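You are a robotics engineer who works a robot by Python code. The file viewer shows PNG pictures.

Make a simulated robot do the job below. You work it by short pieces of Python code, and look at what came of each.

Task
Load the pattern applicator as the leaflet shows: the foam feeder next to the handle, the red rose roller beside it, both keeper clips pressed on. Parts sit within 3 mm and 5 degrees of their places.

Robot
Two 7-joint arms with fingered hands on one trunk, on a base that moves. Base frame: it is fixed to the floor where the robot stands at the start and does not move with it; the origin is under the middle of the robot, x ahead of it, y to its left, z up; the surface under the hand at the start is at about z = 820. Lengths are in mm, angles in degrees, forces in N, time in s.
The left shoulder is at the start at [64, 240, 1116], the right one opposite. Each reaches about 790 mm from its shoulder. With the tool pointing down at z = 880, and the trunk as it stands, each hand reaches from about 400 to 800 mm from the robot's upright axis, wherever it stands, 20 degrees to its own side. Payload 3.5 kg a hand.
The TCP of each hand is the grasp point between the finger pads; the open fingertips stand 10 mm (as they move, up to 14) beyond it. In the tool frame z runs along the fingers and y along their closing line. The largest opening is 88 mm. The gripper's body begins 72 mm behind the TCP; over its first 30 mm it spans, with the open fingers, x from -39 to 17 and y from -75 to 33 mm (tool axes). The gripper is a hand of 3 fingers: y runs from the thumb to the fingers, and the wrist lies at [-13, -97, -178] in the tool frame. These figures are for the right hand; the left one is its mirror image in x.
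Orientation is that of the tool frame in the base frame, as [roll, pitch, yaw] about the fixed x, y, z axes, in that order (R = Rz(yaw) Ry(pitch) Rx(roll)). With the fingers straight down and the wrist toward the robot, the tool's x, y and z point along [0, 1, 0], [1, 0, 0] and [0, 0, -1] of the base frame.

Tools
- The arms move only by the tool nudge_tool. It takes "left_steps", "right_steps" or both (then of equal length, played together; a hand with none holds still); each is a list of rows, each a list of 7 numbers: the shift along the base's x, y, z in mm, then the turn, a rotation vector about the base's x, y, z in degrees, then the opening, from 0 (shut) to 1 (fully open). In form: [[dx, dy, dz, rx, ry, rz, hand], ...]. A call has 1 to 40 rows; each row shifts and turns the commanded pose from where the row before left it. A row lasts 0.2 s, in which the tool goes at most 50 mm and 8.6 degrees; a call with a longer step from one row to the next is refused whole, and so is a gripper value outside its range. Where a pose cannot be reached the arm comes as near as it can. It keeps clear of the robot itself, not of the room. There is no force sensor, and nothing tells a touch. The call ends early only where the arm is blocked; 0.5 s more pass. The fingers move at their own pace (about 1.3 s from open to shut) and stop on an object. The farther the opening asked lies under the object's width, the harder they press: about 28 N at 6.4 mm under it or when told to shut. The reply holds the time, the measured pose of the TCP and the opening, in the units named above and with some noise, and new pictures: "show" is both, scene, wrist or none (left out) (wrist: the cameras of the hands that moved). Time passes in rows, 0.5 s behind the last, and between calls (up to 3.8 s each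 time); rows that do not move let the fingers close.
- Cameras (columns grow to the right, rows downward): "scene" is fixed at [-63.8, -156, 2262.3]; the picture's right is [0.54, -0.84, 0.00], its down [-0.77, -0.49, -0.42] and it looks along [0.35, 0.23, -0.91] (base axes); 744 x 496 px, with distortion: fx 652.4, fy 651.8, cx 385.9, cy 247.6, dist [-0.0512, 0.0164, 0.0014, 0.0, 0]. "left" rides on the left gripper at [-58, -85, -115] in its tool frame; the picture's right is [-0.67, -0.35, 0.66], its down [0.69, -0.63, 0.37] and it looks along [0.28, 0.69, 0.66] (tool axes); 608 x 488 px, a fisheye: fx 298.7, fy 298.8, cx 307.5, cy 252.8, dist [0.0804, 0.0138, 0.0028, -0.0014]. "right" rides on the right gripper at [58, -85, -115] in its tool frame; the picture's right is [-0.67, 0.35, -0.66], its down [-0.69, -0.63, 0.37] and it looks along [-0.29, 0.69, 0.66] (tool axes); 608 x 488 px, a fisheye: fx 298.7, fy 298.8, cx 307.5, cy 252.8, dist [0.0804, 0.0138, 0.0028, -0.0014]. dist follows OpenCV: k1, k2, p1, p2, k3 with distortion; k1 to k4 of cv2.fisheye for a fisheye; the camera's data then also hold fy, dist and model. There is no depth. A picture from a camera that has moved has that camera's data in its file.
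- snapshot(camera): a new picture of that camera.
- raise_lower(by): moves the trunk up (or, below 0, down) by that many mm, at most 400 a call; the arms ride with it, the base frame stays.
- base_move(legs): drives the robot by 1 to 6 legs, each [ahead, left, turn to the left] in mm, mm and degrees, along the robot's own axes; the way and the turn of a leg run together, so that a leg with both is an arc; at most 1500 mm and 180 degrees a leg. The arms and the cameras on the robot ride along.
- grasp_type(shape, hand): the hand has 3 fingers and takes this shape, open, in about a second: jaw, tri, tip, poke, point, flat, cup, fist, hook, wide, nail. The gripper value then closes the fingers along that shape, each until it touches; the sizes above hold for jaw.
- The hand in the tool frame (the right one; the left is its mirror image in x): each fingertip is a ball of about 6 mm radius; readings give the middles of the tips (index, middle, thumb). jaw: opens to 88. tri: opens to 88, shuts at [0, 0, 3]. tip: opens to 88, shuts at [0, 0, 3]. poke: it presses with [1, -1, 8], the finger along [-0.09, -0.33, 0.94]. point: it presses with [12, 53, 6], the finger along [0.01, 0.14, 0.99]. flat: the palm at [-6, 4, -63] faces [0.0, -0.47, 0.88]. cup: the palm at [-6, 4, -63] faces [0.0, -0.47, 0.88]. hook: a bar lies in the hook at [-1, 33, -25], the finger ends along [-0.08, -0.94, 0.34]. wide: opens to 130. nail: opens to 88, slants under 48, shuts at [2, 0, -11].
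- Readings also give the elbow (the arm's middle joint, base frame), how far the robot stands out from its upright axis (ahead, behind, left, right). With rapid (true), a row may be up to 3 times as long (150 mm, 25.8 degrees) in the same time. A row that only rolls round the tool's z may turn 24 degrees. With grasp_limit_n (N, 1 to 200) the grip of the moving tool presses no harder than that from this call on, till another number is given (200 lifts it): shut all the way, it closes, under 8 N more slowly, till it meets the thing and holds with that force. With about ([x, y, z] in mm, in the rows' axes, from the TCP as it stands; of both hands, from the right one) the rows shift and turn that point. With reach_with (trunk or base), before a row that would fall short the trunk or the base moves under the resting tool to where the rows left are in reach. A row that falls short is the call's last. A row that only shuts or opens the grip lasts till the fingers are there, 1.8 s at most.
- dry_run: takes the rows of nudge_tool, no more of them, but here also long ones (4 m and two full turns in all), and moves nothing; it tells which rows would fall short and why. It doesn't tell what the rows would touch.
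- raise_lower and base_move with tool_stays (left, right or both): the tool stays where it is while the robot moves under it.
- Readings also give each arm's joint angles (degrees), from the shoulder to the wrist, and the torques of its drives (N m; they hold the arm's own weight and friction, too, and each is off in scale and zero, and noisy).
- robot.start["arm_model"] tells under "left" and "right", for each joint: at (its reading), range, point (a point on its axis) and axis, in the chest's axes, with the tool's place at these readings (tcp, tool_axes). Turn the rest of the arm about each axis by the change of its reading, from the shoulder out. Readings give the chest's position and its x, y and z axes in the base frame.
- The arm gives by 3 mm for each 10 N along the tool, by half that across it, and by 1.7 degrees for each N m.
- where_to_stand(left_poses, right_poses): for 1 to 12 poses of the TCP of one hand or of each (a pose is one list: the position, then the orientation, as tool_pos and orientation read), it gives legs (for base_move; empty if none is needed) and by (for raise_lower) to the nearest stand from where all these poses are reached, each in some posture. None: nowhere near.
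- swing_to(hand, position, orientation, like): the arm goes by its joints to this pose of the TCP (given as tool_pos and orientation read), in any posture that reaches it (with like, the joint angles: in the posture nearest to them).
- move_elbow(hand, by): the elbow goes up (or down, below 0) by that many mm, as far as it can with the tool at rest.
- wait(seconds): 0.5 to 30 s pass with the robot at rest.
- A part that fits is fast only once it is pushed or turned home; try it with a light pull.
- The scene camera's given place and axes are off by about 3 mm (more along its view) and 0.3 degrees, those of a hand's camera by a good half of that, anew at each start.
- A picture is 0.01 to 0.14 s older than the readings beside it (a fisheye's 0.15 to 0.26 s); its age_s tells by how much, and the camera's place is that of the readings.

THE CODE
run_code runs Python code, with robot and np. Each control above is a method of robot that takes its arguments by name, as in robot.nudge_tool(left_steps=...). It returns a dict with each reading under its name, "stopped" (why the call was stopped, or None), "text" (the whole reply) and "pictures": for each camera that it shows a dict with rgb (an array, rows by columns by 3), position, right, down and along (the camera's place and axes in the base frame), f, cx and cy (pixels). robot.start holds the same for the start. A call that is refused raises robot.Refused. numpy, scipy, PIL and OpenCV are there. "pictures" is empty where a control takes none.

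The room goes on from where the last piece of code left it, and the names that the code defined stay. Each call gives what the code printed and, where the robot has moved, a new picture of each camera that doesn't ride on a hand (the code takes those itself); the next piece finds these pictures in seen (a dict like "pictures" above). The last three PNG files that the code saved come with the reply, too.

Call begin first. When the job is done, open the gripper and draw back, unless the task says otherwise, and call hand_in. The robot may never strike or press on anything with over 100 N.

Request:
begin()

```text
The code runs in /workdir/runs/start0.
t: 0.0
left_tool_pos: [414.1, 380.1, 1129.0]
left_orientation: [-180.0, 0.0, 90.1]
left_finger_gap: 87.8
left_shape: jaw
left_fingertips: [[-4.5, 48.8, 2.4], [8.9, 50.2, 3.1], [-0.1, -49.9, 1.4]]
left_joint angles: [8.8, 99.0, 36.0, 118.6, 125.4, -102.8, 67.8]
left_joint torques: [5.22, 9.26, 5.11, -1.16, -0.25, 0.09, -0.01]
left_elbow: [101.3, 534.6, 1175.0]
right_tool_pos: [489.5, 4.3, 1120.5]
right_orientation: [-180.0, -0.1, 89.9]
right_finger_gap: 87.4
right_shape: jaw
right_fingertips: [[4.9, 48.8, 1.8], [-8.9, 50.2, 3.0], [-0.1, -49.9, 0.1]]
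right_joint angles: [147.9, 43.4, -108.8, 103.2, -101.9, 73.9, -114.1]
right_joint torques: [7.39, 3.99, 5.1, -4.0, -0.17, -0.28, 0.27]
right_elbow: [276.9, -264.6, 1374.6]
trunk travel left (down, up): [-200.0, 255.0]
robot x, y, heading: [-1.5, -0.5, -0.0]
stands out: [553.0, 230.0, 604.0, 323.0]
chest position: [24.0, 1.4, 1122.0]
chest axes: [[0.9848, -0.0003, -0.1735], [0.0, 1.0, -0.0015], [0.1735, 0.0015, 0.9848]]
at 0 s; pictures: scene
```

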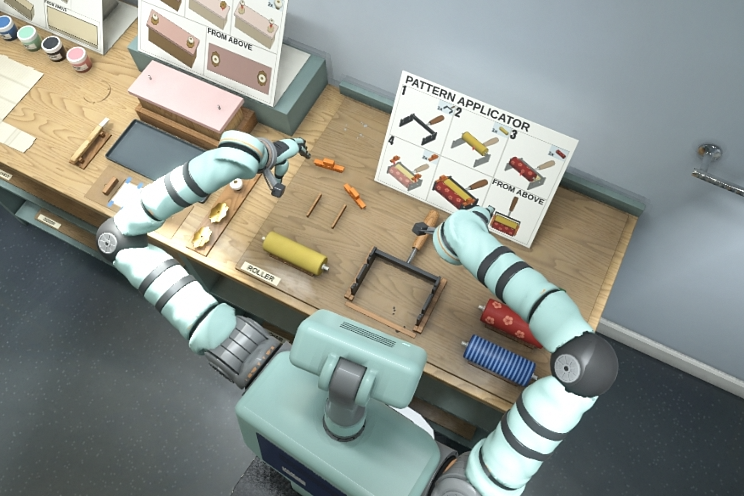

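```python
from PIL import Image
import cv2, json
print(robot.start.keys())
print(robot.start['arm_model'])
s=robot.start['pictures']['scene']
print({k:v for k,v in s.items() if k!='rgb'})
im=Image.fromarray(s['rgb'])
im.crop((230,50,630,400)).resize((1600,1400),Image.LANCZOS).save('scene_z.png')
for c in ['left','right']:
    r=robot.snapshot(camera=c)
    p=r['pictures'][c]
    print({k:v for k,v in p.items() if k!='rgb'})
    Image.fromarray(p['rgb']).resize((1216,976),Image.LANCZOS).save(c+'.png')
```

```text
dict_keys(['stopped', 'text', 't', 'left_tool_pos', 'left_orientation', 'left_finger_gap', 'left_shape', 'left_fingertips', 'left_joint angles', 'left_joint torques', 'left_elbow', 'right_tool_pos', 'right_orientation', 'right_finger_gap', 'right_shape', 'right_fingertips', 'right_joint angles', 'right_joint torques', 'right_elbow', 'trunk travel left (down, up)', 'robot x, y, heading', 'stands out', 'chest position', 'chest axes', 'pictures', 'arm_model'])
{'left': {'at': [8.85, 99.03, 36.01, 118.59, 125.38, -102.76, 67.85], 'range': [[-66.0, 170.0], [-23.0, 147.0], [-147.0, 147.0], [2.0, 144.0], [-164.0, 164.0], [-164.0, 164.0], [-172.0, 172.0]], 'point': [[36.8, 171.3, 1.1], [39.8, 238.7, 1.4], [41.7, 327.8, 15.9], [66.6, 532.1, 69.7], [132.9, 501.9, 132.1], [251.7, 388.3, 235.8], [292.1, 388.4, 198.4]], 'axis': [[0.001, -0.9549, -0.2969], [0.9877, -0.0454, 0.1495], [-0.0211, -0.9869, -0.16], [0.706, 0.0986, -0.7013], [-0.6115, 0.5845, -0.5334], [-0.9121, -0.3257, -0.2491], [-0.7333, -0.0021, 0.6799]], 'slides': [False, False, False, False, False, False, False], 'tcp': [378.5, 376.1, 77.8], 'tool_axes': [[0.0, 1.0, 0.0031], [0.9843, -0.0006, 0.1765], [0.1765, 0.003, -0.9843]]}, 'right': {'at': [147.94, 43.38, -108.8, 103.21, -101.87, 73.9, -114.12], 'range':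 [[-66.0, 170.0], [-23.0, 147.0], [-147.0, 147.0], [2.0, 144.0], [-164.0, 164.0], [-164.0, 164.0], [-172.0, 172.0]], 'point': [[36.8, -174.7, 0.6], [47.3, -231.2, 35.6], [90.2, -249.1, 113.1], [204.4, -265.9, 291.9], [255.1, -184.5, 291.0], [327.7, -11.8, 239.0], [368.1, -11.7, 201.6]], 'axis': [[-0.0005, -0.9558, 0.2941], [0.8489, -0.1559, -0.5051], [0.4741, -0.1981, 0.8579], [-0.7283, 0.4594, 0.5085], [0.3734, 0.8882, -0.2676], [-0.1705, 0.3582, -0.9179], [0.7332, 0.0026, -0.68]], 'slides': [False, False, False, False, False, False, False], 'tcp': [454.5, 1.5, 81.1], 'tool_axes': [[0.0008, 1.0, 0.0047], [0.9843, -0.0016, 0.1763], [0.1763, 0.0045, -0.9843]]}}
{'position': array([ -63.8, -156. , 2262.3]), 'right': array([ 0.5369, -0.8437,  0.    ]), 'down': array([-0.766 , -0.4874, -0.4191]), 'along': array([ 0.3536,  0.225 , -0.9079]), 'f': 652.4, 'cx': 385.9, 'cy': 247.6, 'fy': 651.8, 'dist': array([-0.0512,  0.0164,  0.0014,  0.    ,  0.    ]), 'model': 'radial', 'age_s': 0.022}
{'position': array([ 331.3,  322.9, 1242.7]), 'right': array([-0.3486, -0.6693, -0.6562]), 'down': array([-0.6288,  0.6862, -0.3658]), 'along': array([ 0.695 ,  0.2851, -0.6601]), 'f': 298.7, 'cx': 307.5, 'cy': 252.8, 'fy': 298.8, 'dist': array([ 0.0804,  0.0138,  0.0028, -0.0014]), 'model': 'fisheye', 'age_s': 0.181}
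{'position': array([ 404.3,   62.5, 1235.1]), 'right': array([ 0.3469, -0.6715,  0.6548]), 'down': array([-0.6307, -0.6838, -0.367 ]), 'along': array([ 0.6942, -0.2856, -0.6608]), 'f': 298.7, 'cx': 307.5, 'cy': 252.8, 'fy': 298.8, 'dist': array([ 0.0804,  0.0138,  0.0028, -0.0014]), 'model': 'fisheye', 'age_s': 0.231}
at 0 s; pictures: scene_z.png, left.png, right.png
```

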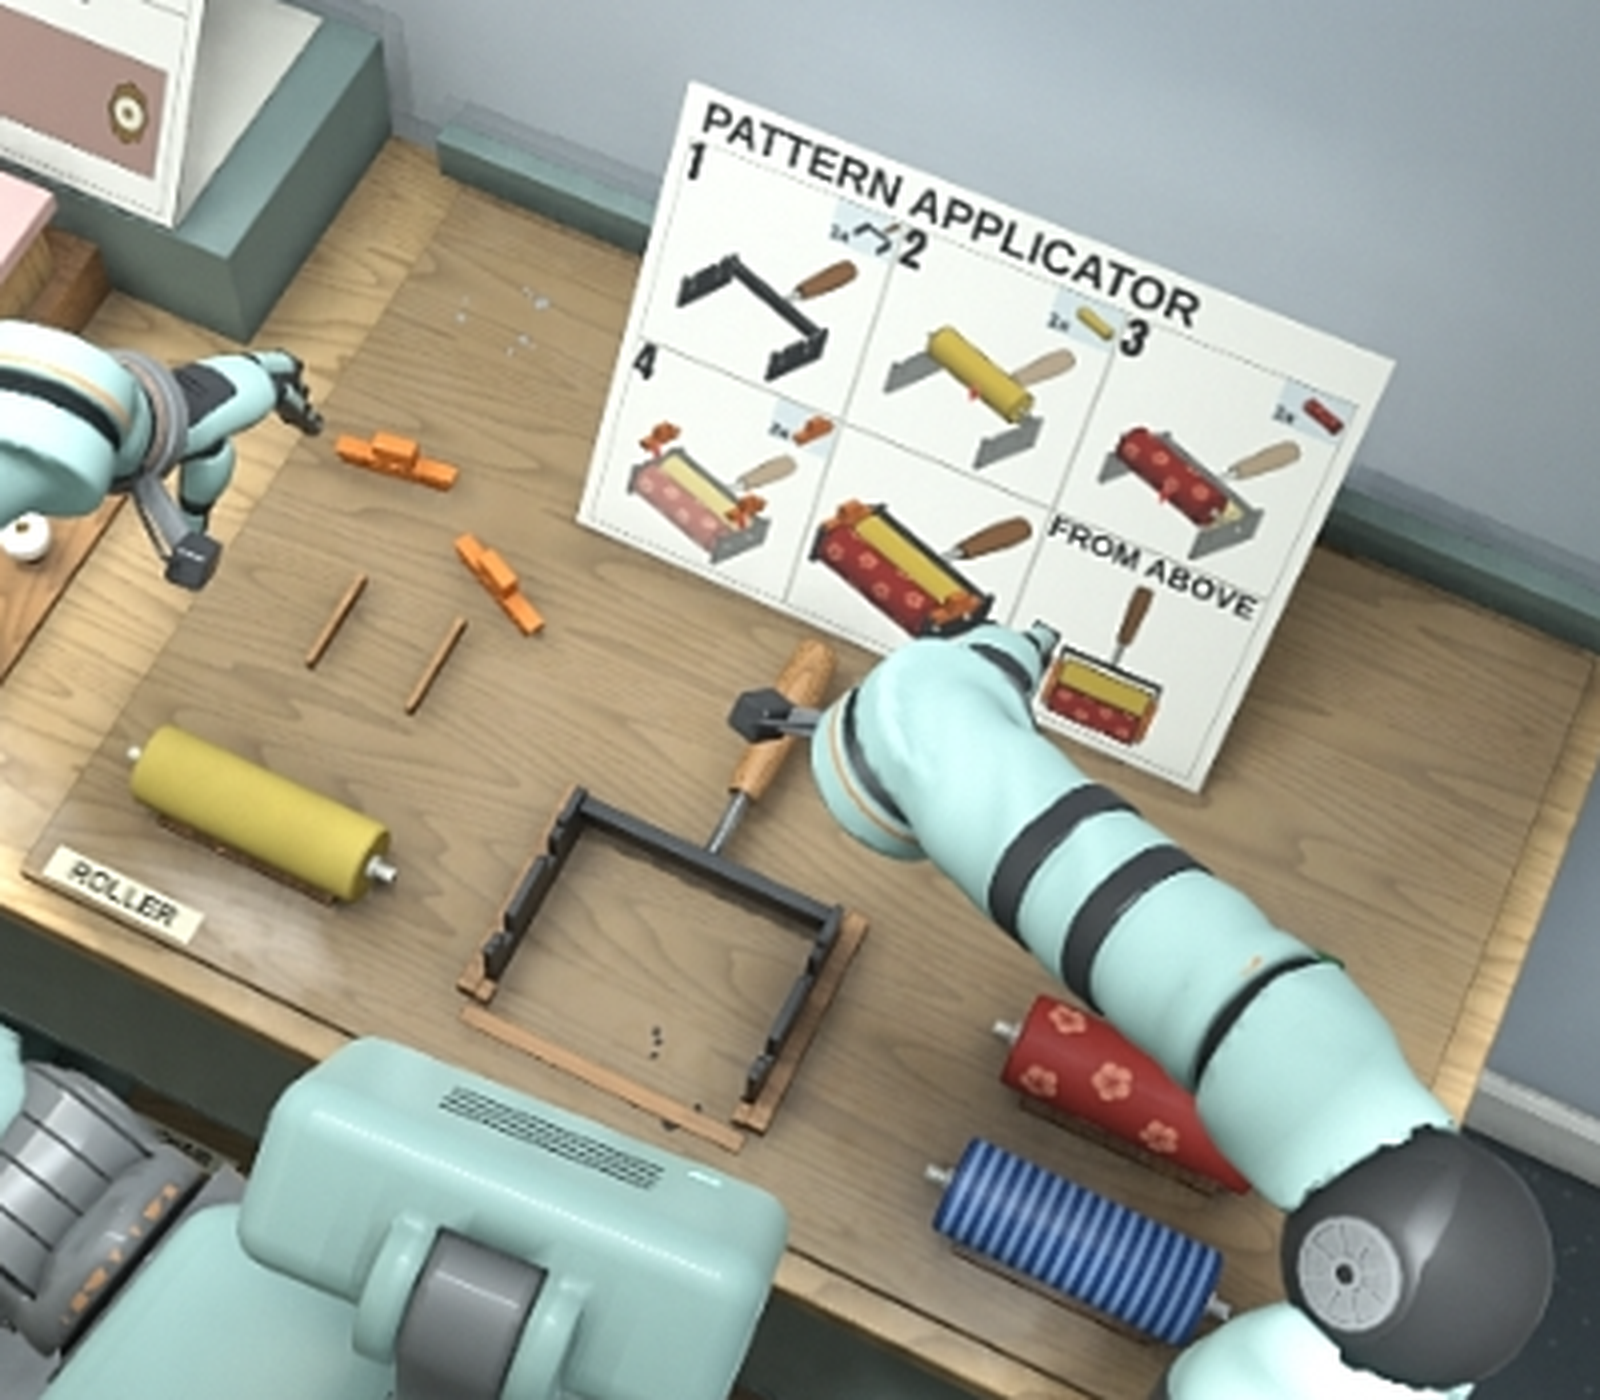

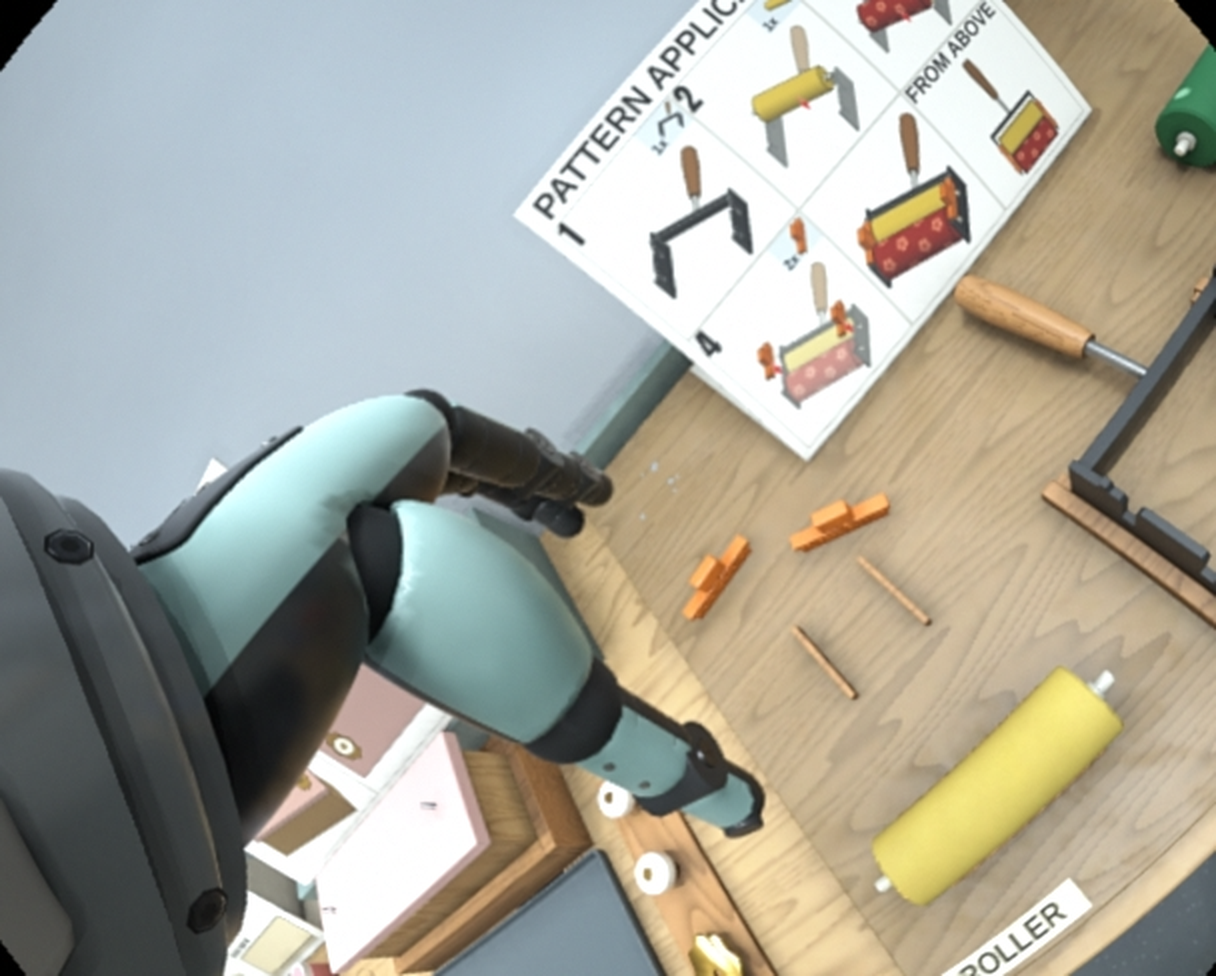

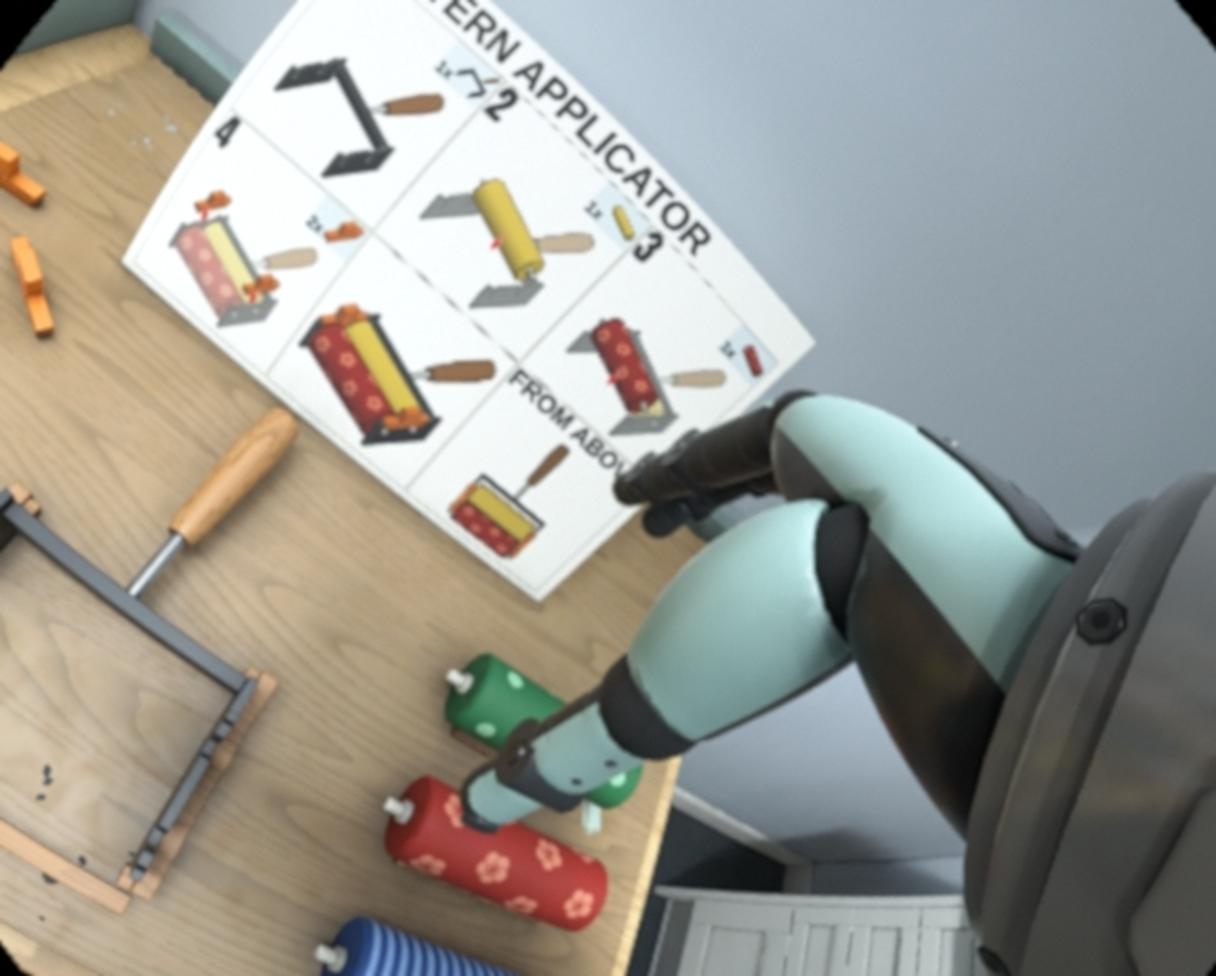

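```python
from scipy.spatial.transform import Rotation as Rot
from PIL import ImageDraw
def proj(p,P):
    P=np.atleast_2d(np.asarray(P,float))
    d=P-p['position']
    x=d@p['right'];y=d@p['down'];z=d@p['along']
    k=p['dist']
    if p['model']=='fisheye':
        r=np.hypot(x,y); th=np.arctan2(r,z)
        td=th*(1+k[0]*th**2+k[1]*th**4+k[2]*th**6+k[3]*th**8)
        s=td/np.maximum(r,1e-9)
        u=x*s;v=y*s
    else:
        a=x/z;b=y/z;r2=a*a+b*b
        f=1+k[0]*r2+k[1]*r2*r2+k[4]*r2**3
        u=a*f+2*k[2]*a*b+k[3]*(r2+2*a*a); v=b*f+k[2]*(r2+2*b*b)+2*k[3]*a*b
    return np.stack([p['f']*u+p['cx'],p['fy']*v+p['cy']],1)
def ray(p,uv):
    u=(uv[0]-p['cx'])/p['f'];v=(uv[1]-p['cy'])/p['fy'];k=p['dist']
    if p['model']=='fisheye':
        td=np.hypot(u,v);th=td
        for i in range(30):
            th=th-(th*(1+k[0]*th**2+k[1]*th**4+k[2]*th**6+k[3]*th**8)-td)/(1+3*k[0]*th**2+5*k[1]*th**4+7*k[2]*th**6+9*k[3]*th**8)
        c=np.array([u/td*np.sin(th),v/td*np.sin(th),np.cos(th)])
    else:
        a,b=u,v
        for i in range(30):
            r2=a*a+b*b;f=1+k[0]*r2+k[1]*r2*r2+k[4]*r2**3
            a=(u-(2*k[2]*a*b+k[3]*(r2+2*a*a)))/f; b=(v-(k[2]*(r2+2*b*b)+2*k[3]*a*b))/f
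        c=np.array([a,b,1.]);c/=np.linalg.norm(c)
    return c[0]*p['right']+c[1]*p['down']+c[2]*p['along']
def onz(p,uv,z):
    d=ray(p,uv);return p['position']+d*(z-p['position'][2])/d[2]
def tri(*obs):
    A=np.zeros((3,3));b=np.zeros(3)
    for p,uv in obs:
        d=ray(p,uv);M=np.eye(3)-np.outer(d,d);A+=M;b+=M@p['position']
    X=np.linalg.solve(A,b)
    res=[float(np.linalg.norm(np.cross(X-p['position'],ray(p,uv)))) for p,uv in obs]
    return X.round(1),np.round(res,1)
def planeview(p,O,U,V,ur,vr,s=4,grid=10,lab=True):
    # image columns along U, rows along -V
    O=np.array(O,float);U=np.array(U,float);V=np.array(V,float)
    us=np.arange(ur[0],ur[1],np.sign(ur[1]-ur[0])/s);vs=np.arange(vr[1],vr[0],np.sign(vr[0]-vr[1])/s)
    uu,vv=np.meshgrid(us,vs)
    P=O+uu.reshape(-1,1)*U+vv.reshape(-1,1)*V
    uv=proj(p,P).astype(np.float32)
    img=cv2.remap(p['rgb'],uv[:,0].reshape(uu.shape),uv[:,1].reshape(uu.shape),cv2.INTER_CUBIC)
    im=Image.fromarray(img);d=ImageDraw.Draw(im,'RGBA')
    if grid:
        for u in np.arange(np.ceil(min(ur)/grid)*grid,max(ur),grid):
            c=abs(u-ur[0])*s
            d.line([(c,0),(c,im.size[1])],fill=(0,255,255,60));d.text((c+2,2),'%d'%u,fill=(255,255,255,255),stroke_width=1,stroke_fill=(0,0,0,255))
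        for v in np.arange(np.ceil(min(vr)/grid)*grid,max(vr),grid):
            c=abs(v-vr[1])*s
            d.line([(0,c),(im.size[0],c)],fill=(0,255,255,60));d.text((2,c+2),'%d'%v,fill=(255,255,255,255),stroke_width=1,stroke_fill=(0,0,0,255))
    return im
def top(p,z,xr,yr,s=4,grid=10):
    # x up, y to the left
    return planeview(p,[0,0,z],[0,1,0],[1,0,0],(yr[1],yr[0]),xr,s,grid)
def snap(c):
    return robot.snapshot(camera=c)['pictures'][c]
S0=robot.start['pictures']['scene'];L0=snap('left');R0=snap('right')
top(S0,820,(200,750),(-450,450),1.6,50).save('a.png')
top(L0,820,(200,750),(-450,450),1.6,50).save('b.png')
top(R0,820,(200,750),(-450,450),1.6,50).save('c.png')
```

```text
at 0 s; pictures: a.png, b.png, c.png
```

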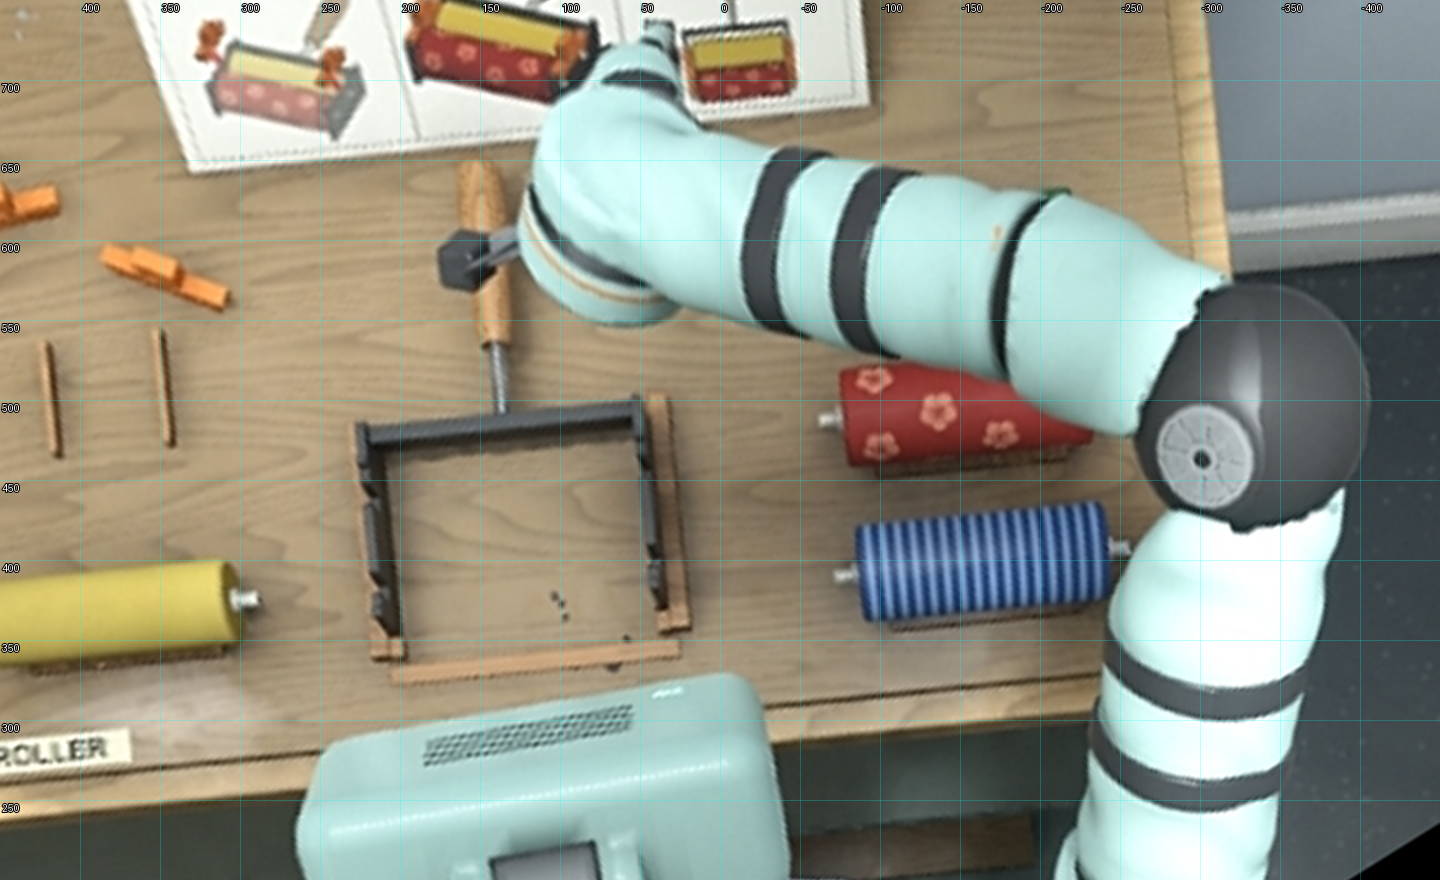

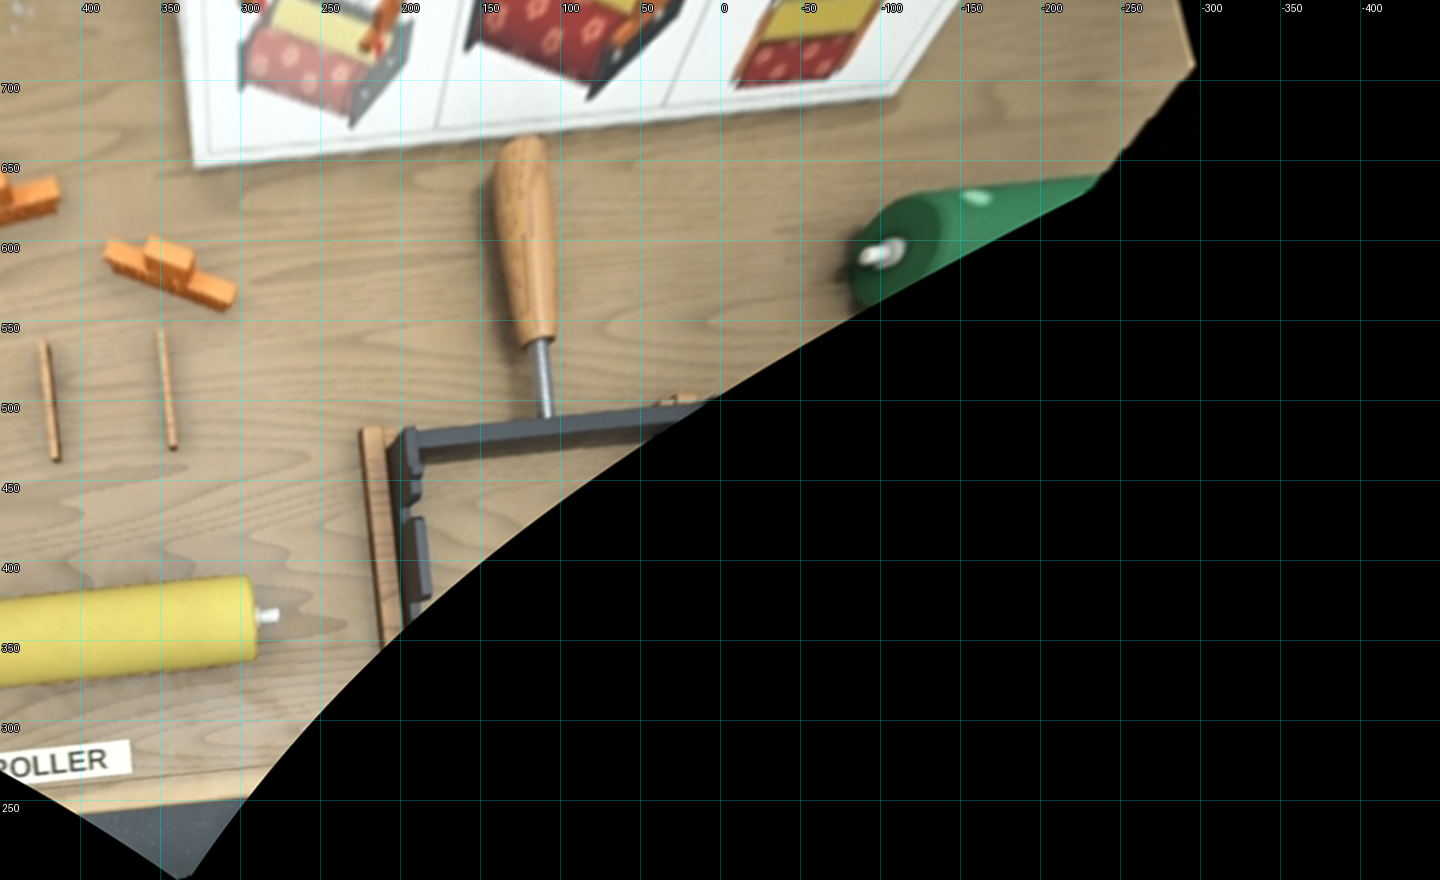

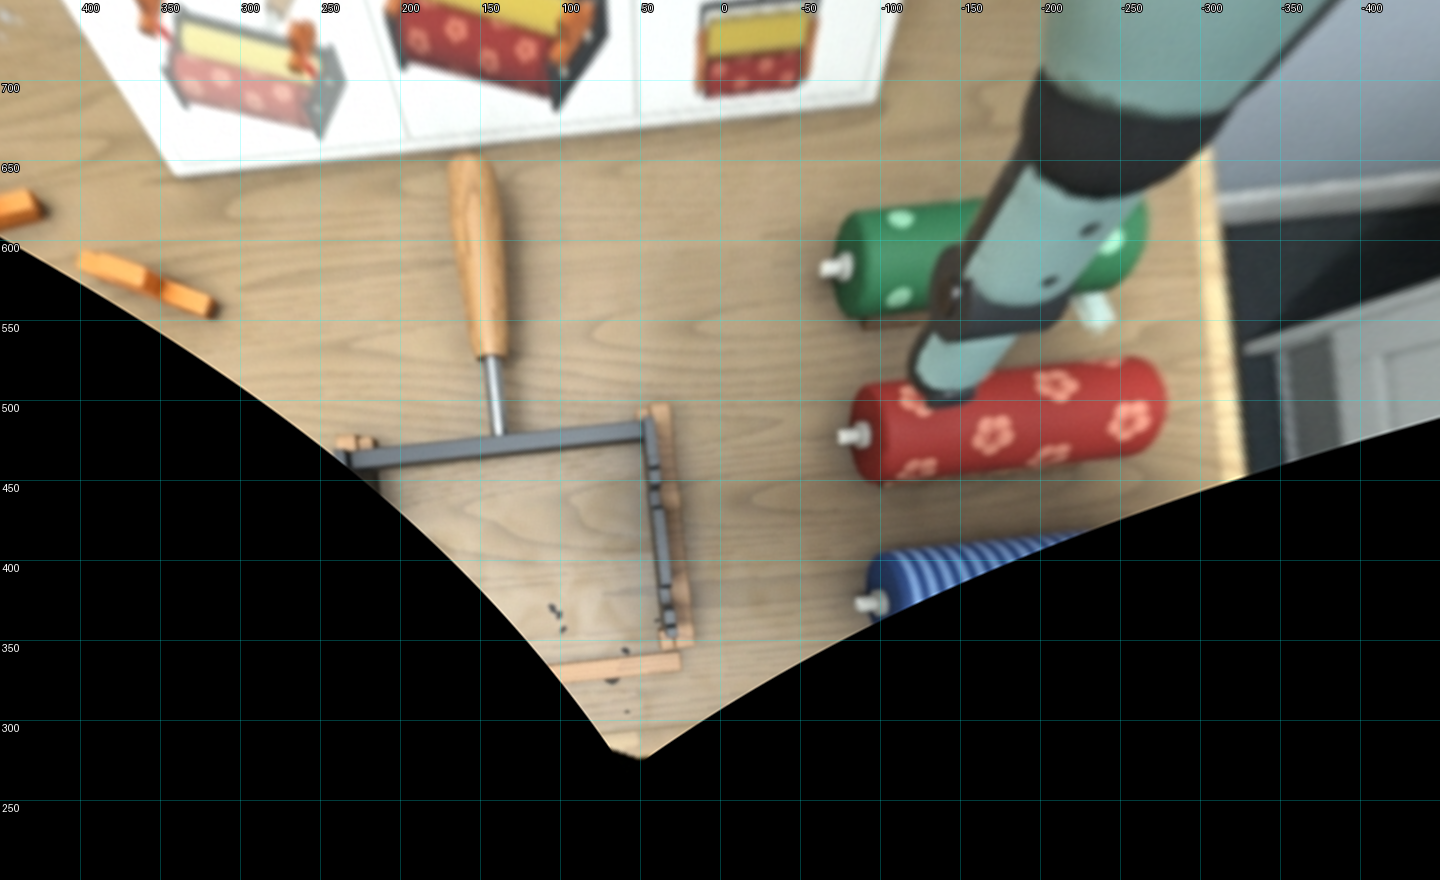

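```python
last={'r':robot.start}
def rd():
    return last['r']
def pose(h,r=None):
    r=r or rd()
    return np.array(r[h+'_tool_pos'],float),Rot.from_euler('xyz',r[h+'_orientation'],degrees=True)
def brief(r,hs=('left','right')):
    if r.get('stopped'): print('STOPPED:',r['stopped'])
    for h in hs:
        if h+'_tool_pos' in r:
            print(h,r[h+'_tool_pos'],r[h+'_orientation'],'gap',r[h+'_finger_gap'],'q',r[h+'_joint angles'],'elb',r[h+'_elbow'])
grip={'left':1.0,'right':1.0}
def mkrows(h,P=None,R=None,g=None,step=30,astep=6,r=None):
    p0,R0_=pose(h,r)
    d=np.zeros(3) if P is None else np.array(P,float)-p0
    rv=np.zeros(3) if R is None else (R*R0_.inv()).as_rotvec(degrees=True)
    n=int(max(1,np.ceil(np.linalg.norm(d)/step),np.ceil(np.linalg.norm(rv)/astep)))
    gg=grip[h] if g is None else g
    return [[*map(float,d/n),*map(float,rv/n),float(gg)] for i in range(n)]
def run(h,rows,quiet=False,**kw):
    for i in range(0,len(rows),40):
        r=robot.nudge_tool(**{h+'_steps':rows[i:i+40]},**kw)
        last['r']={**last['r'],**r}
        grip[h]=rows[i:i+40][-1][6]
        if r.get('stopped'): break
    if not quiet or r.get('stopped'): brief(r,[h])
    return r
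def go(h,P=None,R=None,g=None,step=30,astep=6,quiet=False,**kw):
    return run(h,mkrows(h,P,R,g,step,astep),quiet,**kw)
def rel(h,d,rv=(0,0,0),g=None,step=30,astep=6,quiet=False,**kw):
    d=np.array(d,float);rv=np.array(rv,float)
    n=int(max(1,np.ceil(np.linalg.norm(d)/step),np.ceil(np.linalg.norm(rv)/astep)))
    gg=grip[h] if g is None else g
    return run(h,[[*map(float,d/n),*map(float,rv/n),float(gg)]]*n,quiet,**kw)
def dry(h,P=None,R=None):
    r=robot.dry_run(**{h+'_steps':mkrows(h,P,R,step=50,astep=8)})
    print(r['text']);return r
def down(yaw): return Rot.from_euler('xyz',[180,0,90+yaw],degrees=True)
TL=tri((S0,(230+690/4,50+81/4)),(L0,(514/2,215/2)));print(TL)
TR=tri((S0,(230+1395/4,50+362/4)),(R0,(816/2,342/2)));print(TR)
BL=tri((S0,(230+577/4,50+519/4)),(L0,(808/2,461/2)),(R0,(122/2,262/2)));print(BL)
BR=tri((S0,(230+1202/4,50+792/4)),(L0,(1093/2,111/2)),(R0,(540/2,602/2)));print(BR)
U=BR[0]-BL[0];U/=np.linalg.norm(U);V=TL[0]-BL[0];V-=U*(V@U);V/=np.linalg.norm(V)
LF=(BL[0],U,V)
planeview(L0,*LF,(-10,450),(-10,330),3,0).save('a.png')
planeview(R0,*LF,(-10,450),(-10,330),3,0).save('b.png')
```

```text
(array([ 785.5,  341.5, 1095.2]), array([2., 2.]))
(array([ 827.4,  -78. , 1096.7]), array([2.2, 2.2]))
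(array([633.6, 327. , 834.7]), array([3.6, 1.2, 2.6]))
(array([681.1, -96.8, 828.5]), array([1. , 1.5, 1.4]))
at 0 s; pictures: a.png, b.png
```

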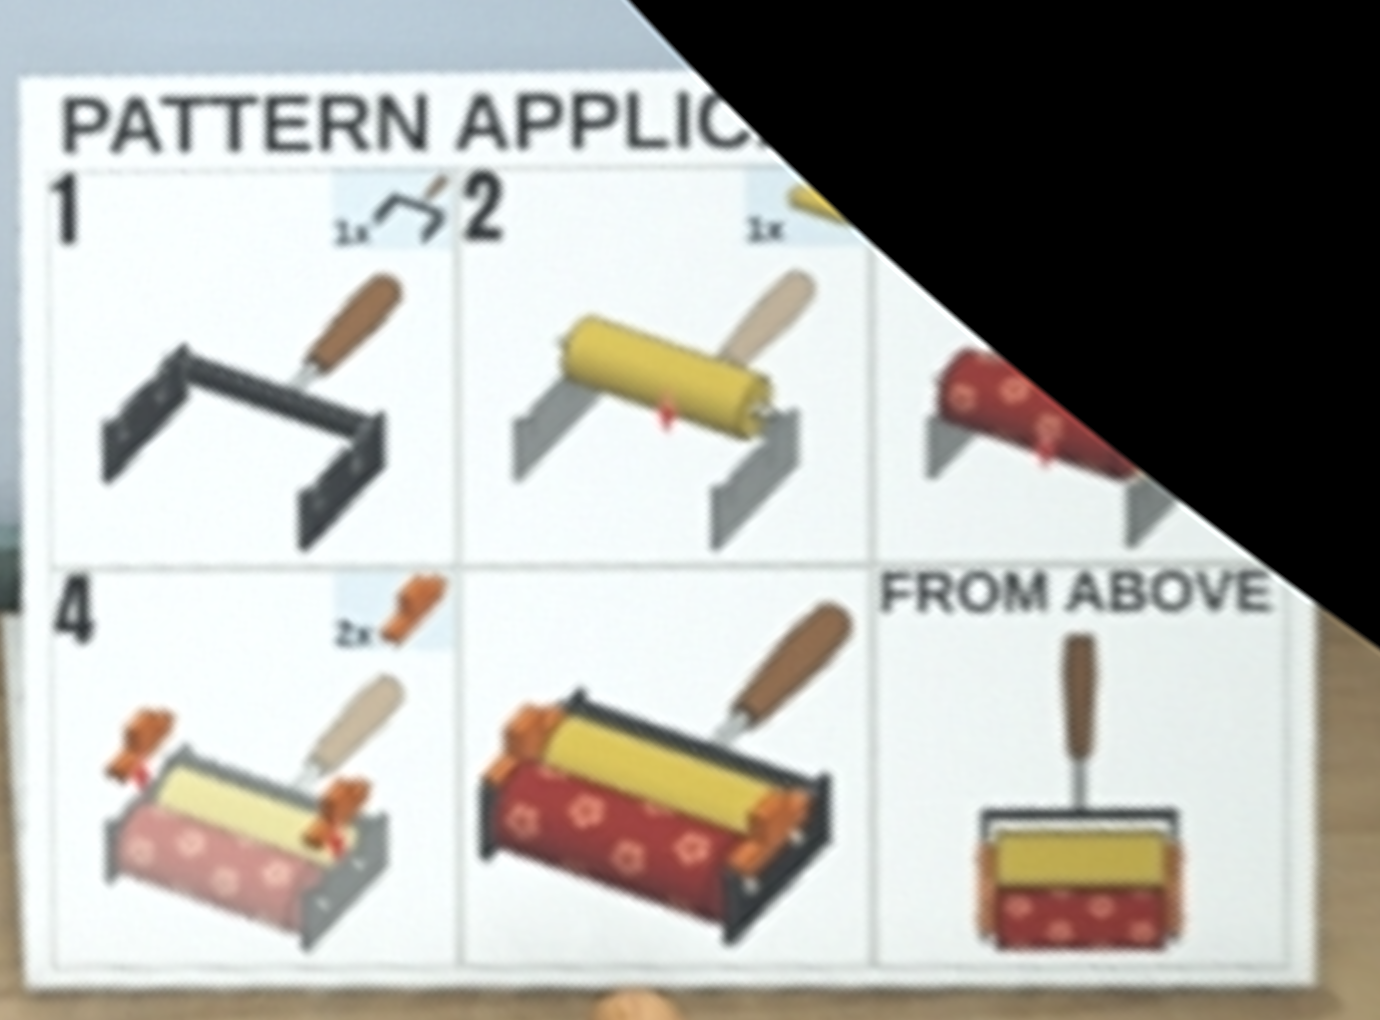

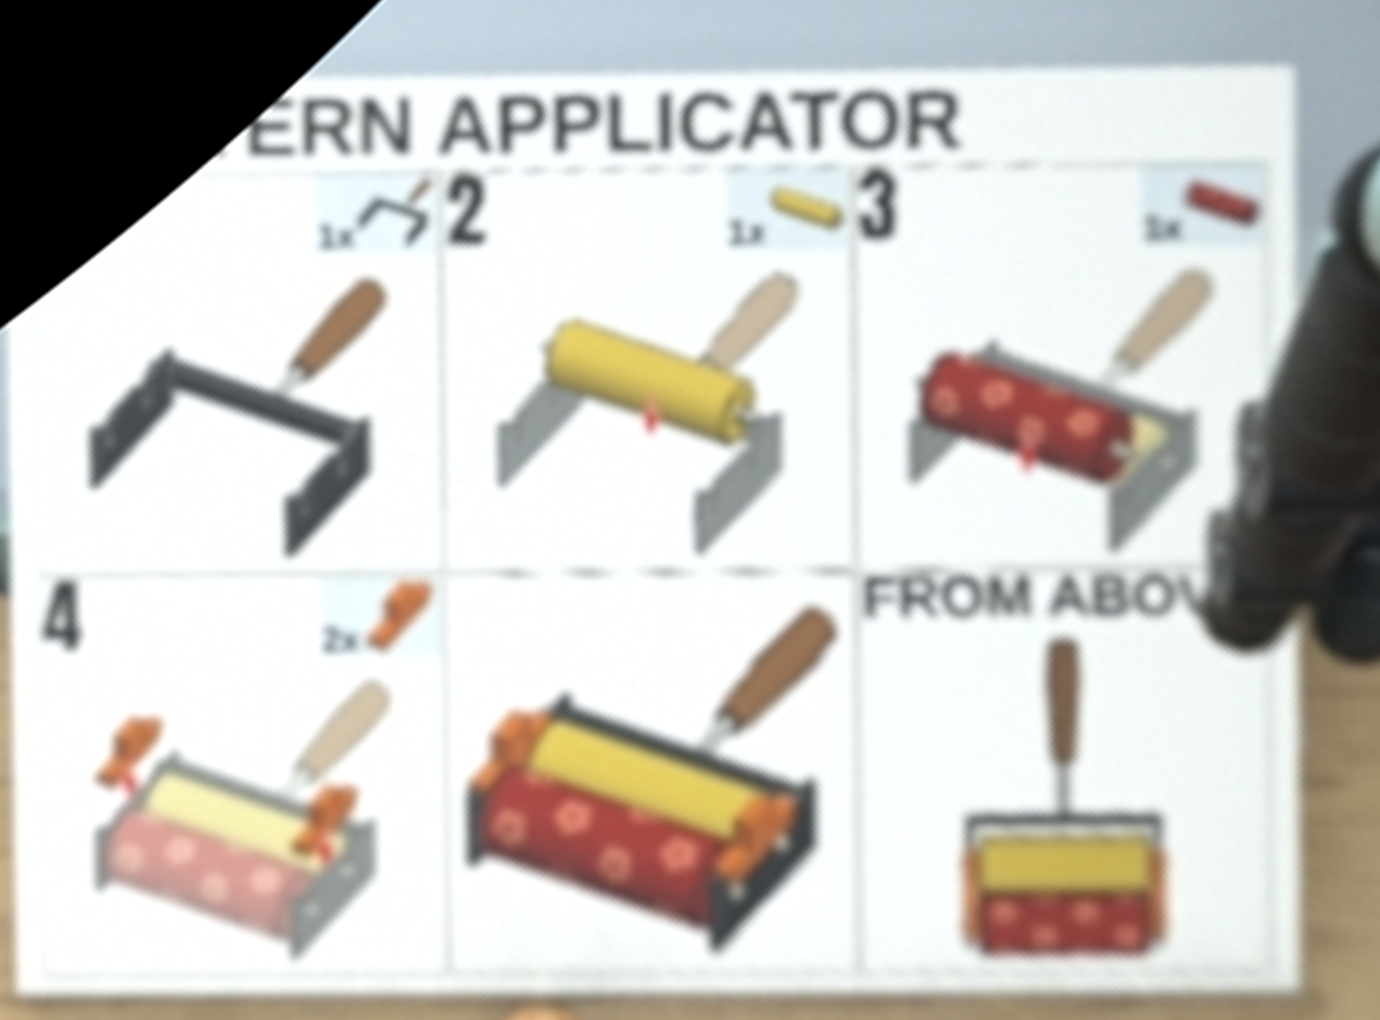

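```python
r=go('right',[470,-200,1100],down(0))
r=go('left',[520,240,1010],down(0))
robot.wait(seconds=0.5)
L1=snap('left')
Image.fromarray(L1['rgb']).resize((1216,976),Image.LANCZOS).save('a.png')
planeview(L1,*LF,(0,440),(0,150),3.5,0).save('b.png')
```

```text
right [467.6, -205.1, 1102.1] [-180.0, -0.1, 89.9] gap 87.5 q [148.6, 82.4, -118.7, 125.4, -111.6, 72.7, -129.5] elb [196.0, -442.5, 1323.1]
left [521.9, 241.0, 1013.3] [-180.0, 0.0, 90.1] gap 87.8 q [-34.9, 143.5, 43.9, 111.6, 98.3, -47.8, 80.0] elb [209.5, 417.1, 1309.4]
at 6 s; pictures: scene, a.png, b.png
```

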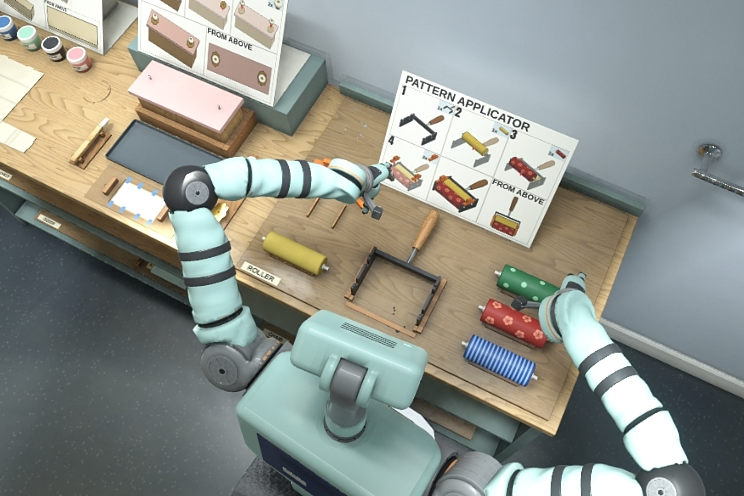

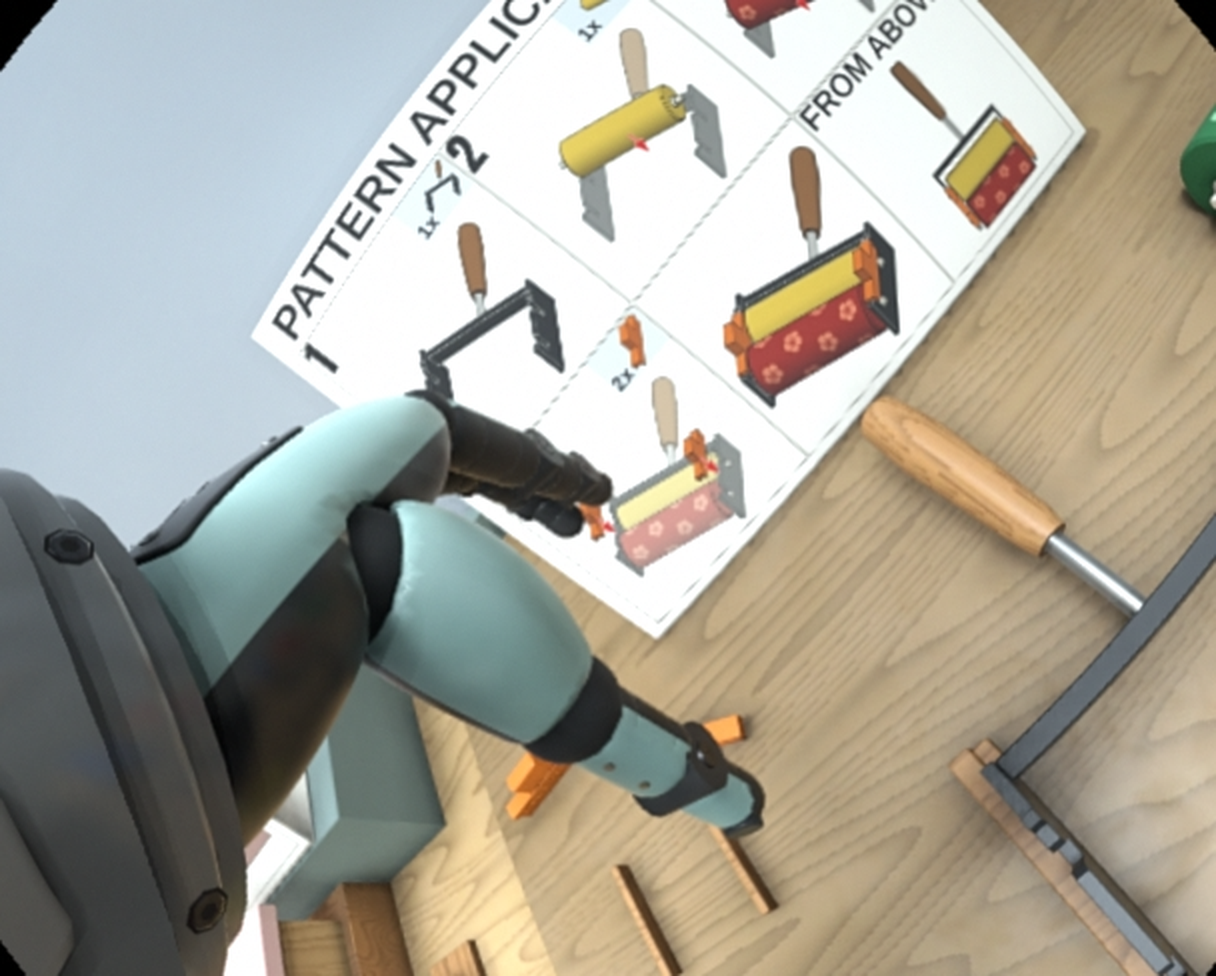

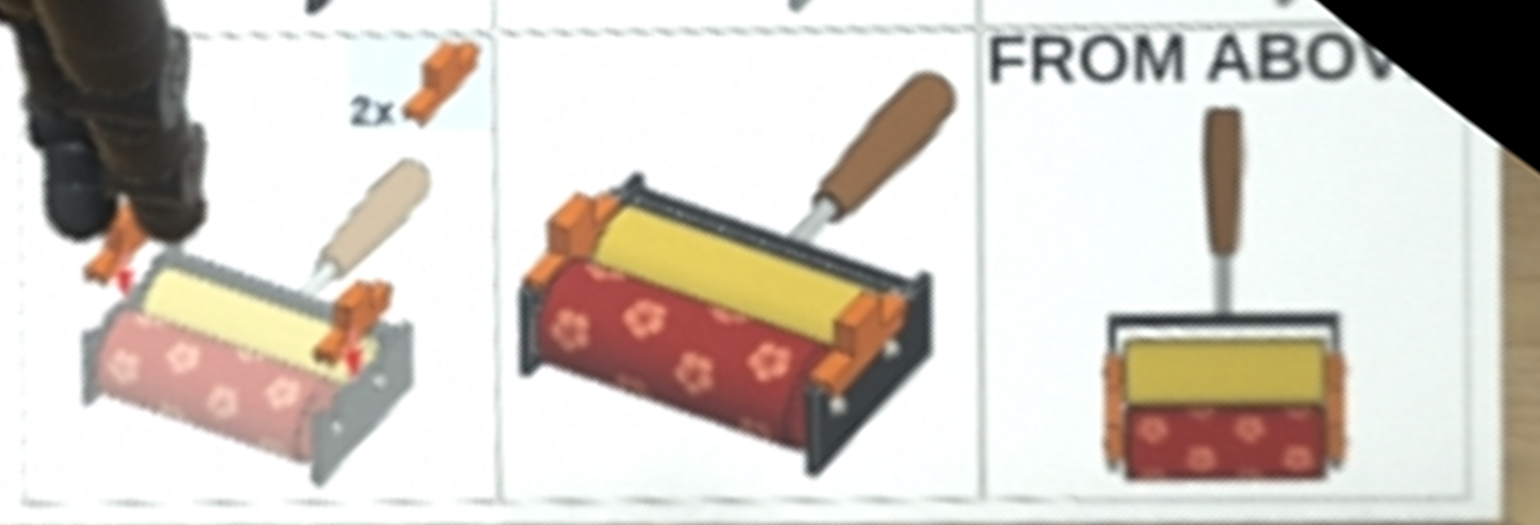

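```python
r=go('left',[400,330,960],down(0))
robot.wait(seconds=0.5)
L2=snap('left')
Image.fromarray(L2['rgb']).resize((1216,976),Image.LANCZOS).save('a.png')
r=go('left',[500,440,940],down(0))
robot.wait(seconds=0.5)
L3=snap('left')
Image.fromarray(L3['rgb']).resize((1216,976),Image.LANCZOS).save('b.png')
```

```text
left [398.5, 329.9, 957.8] [179.9, 0.1, 90.1] gap 87.8 q [-32.5, 106.1, 38.9, 137.0, 82.0, -63.0, 79.6] elb [91.9, 529.1, 1204.6]
left [498.7, 439.8, 941.2] [179.9, 0.0, 89.8] gap 87.8 q [-42.8, 119.5, 34.2, 103.1, 98.5, -34.8, 41.0] elb [142.7, 503.8, 1239.1]
at 10 s; pictures: scene, a.png, b.png
```

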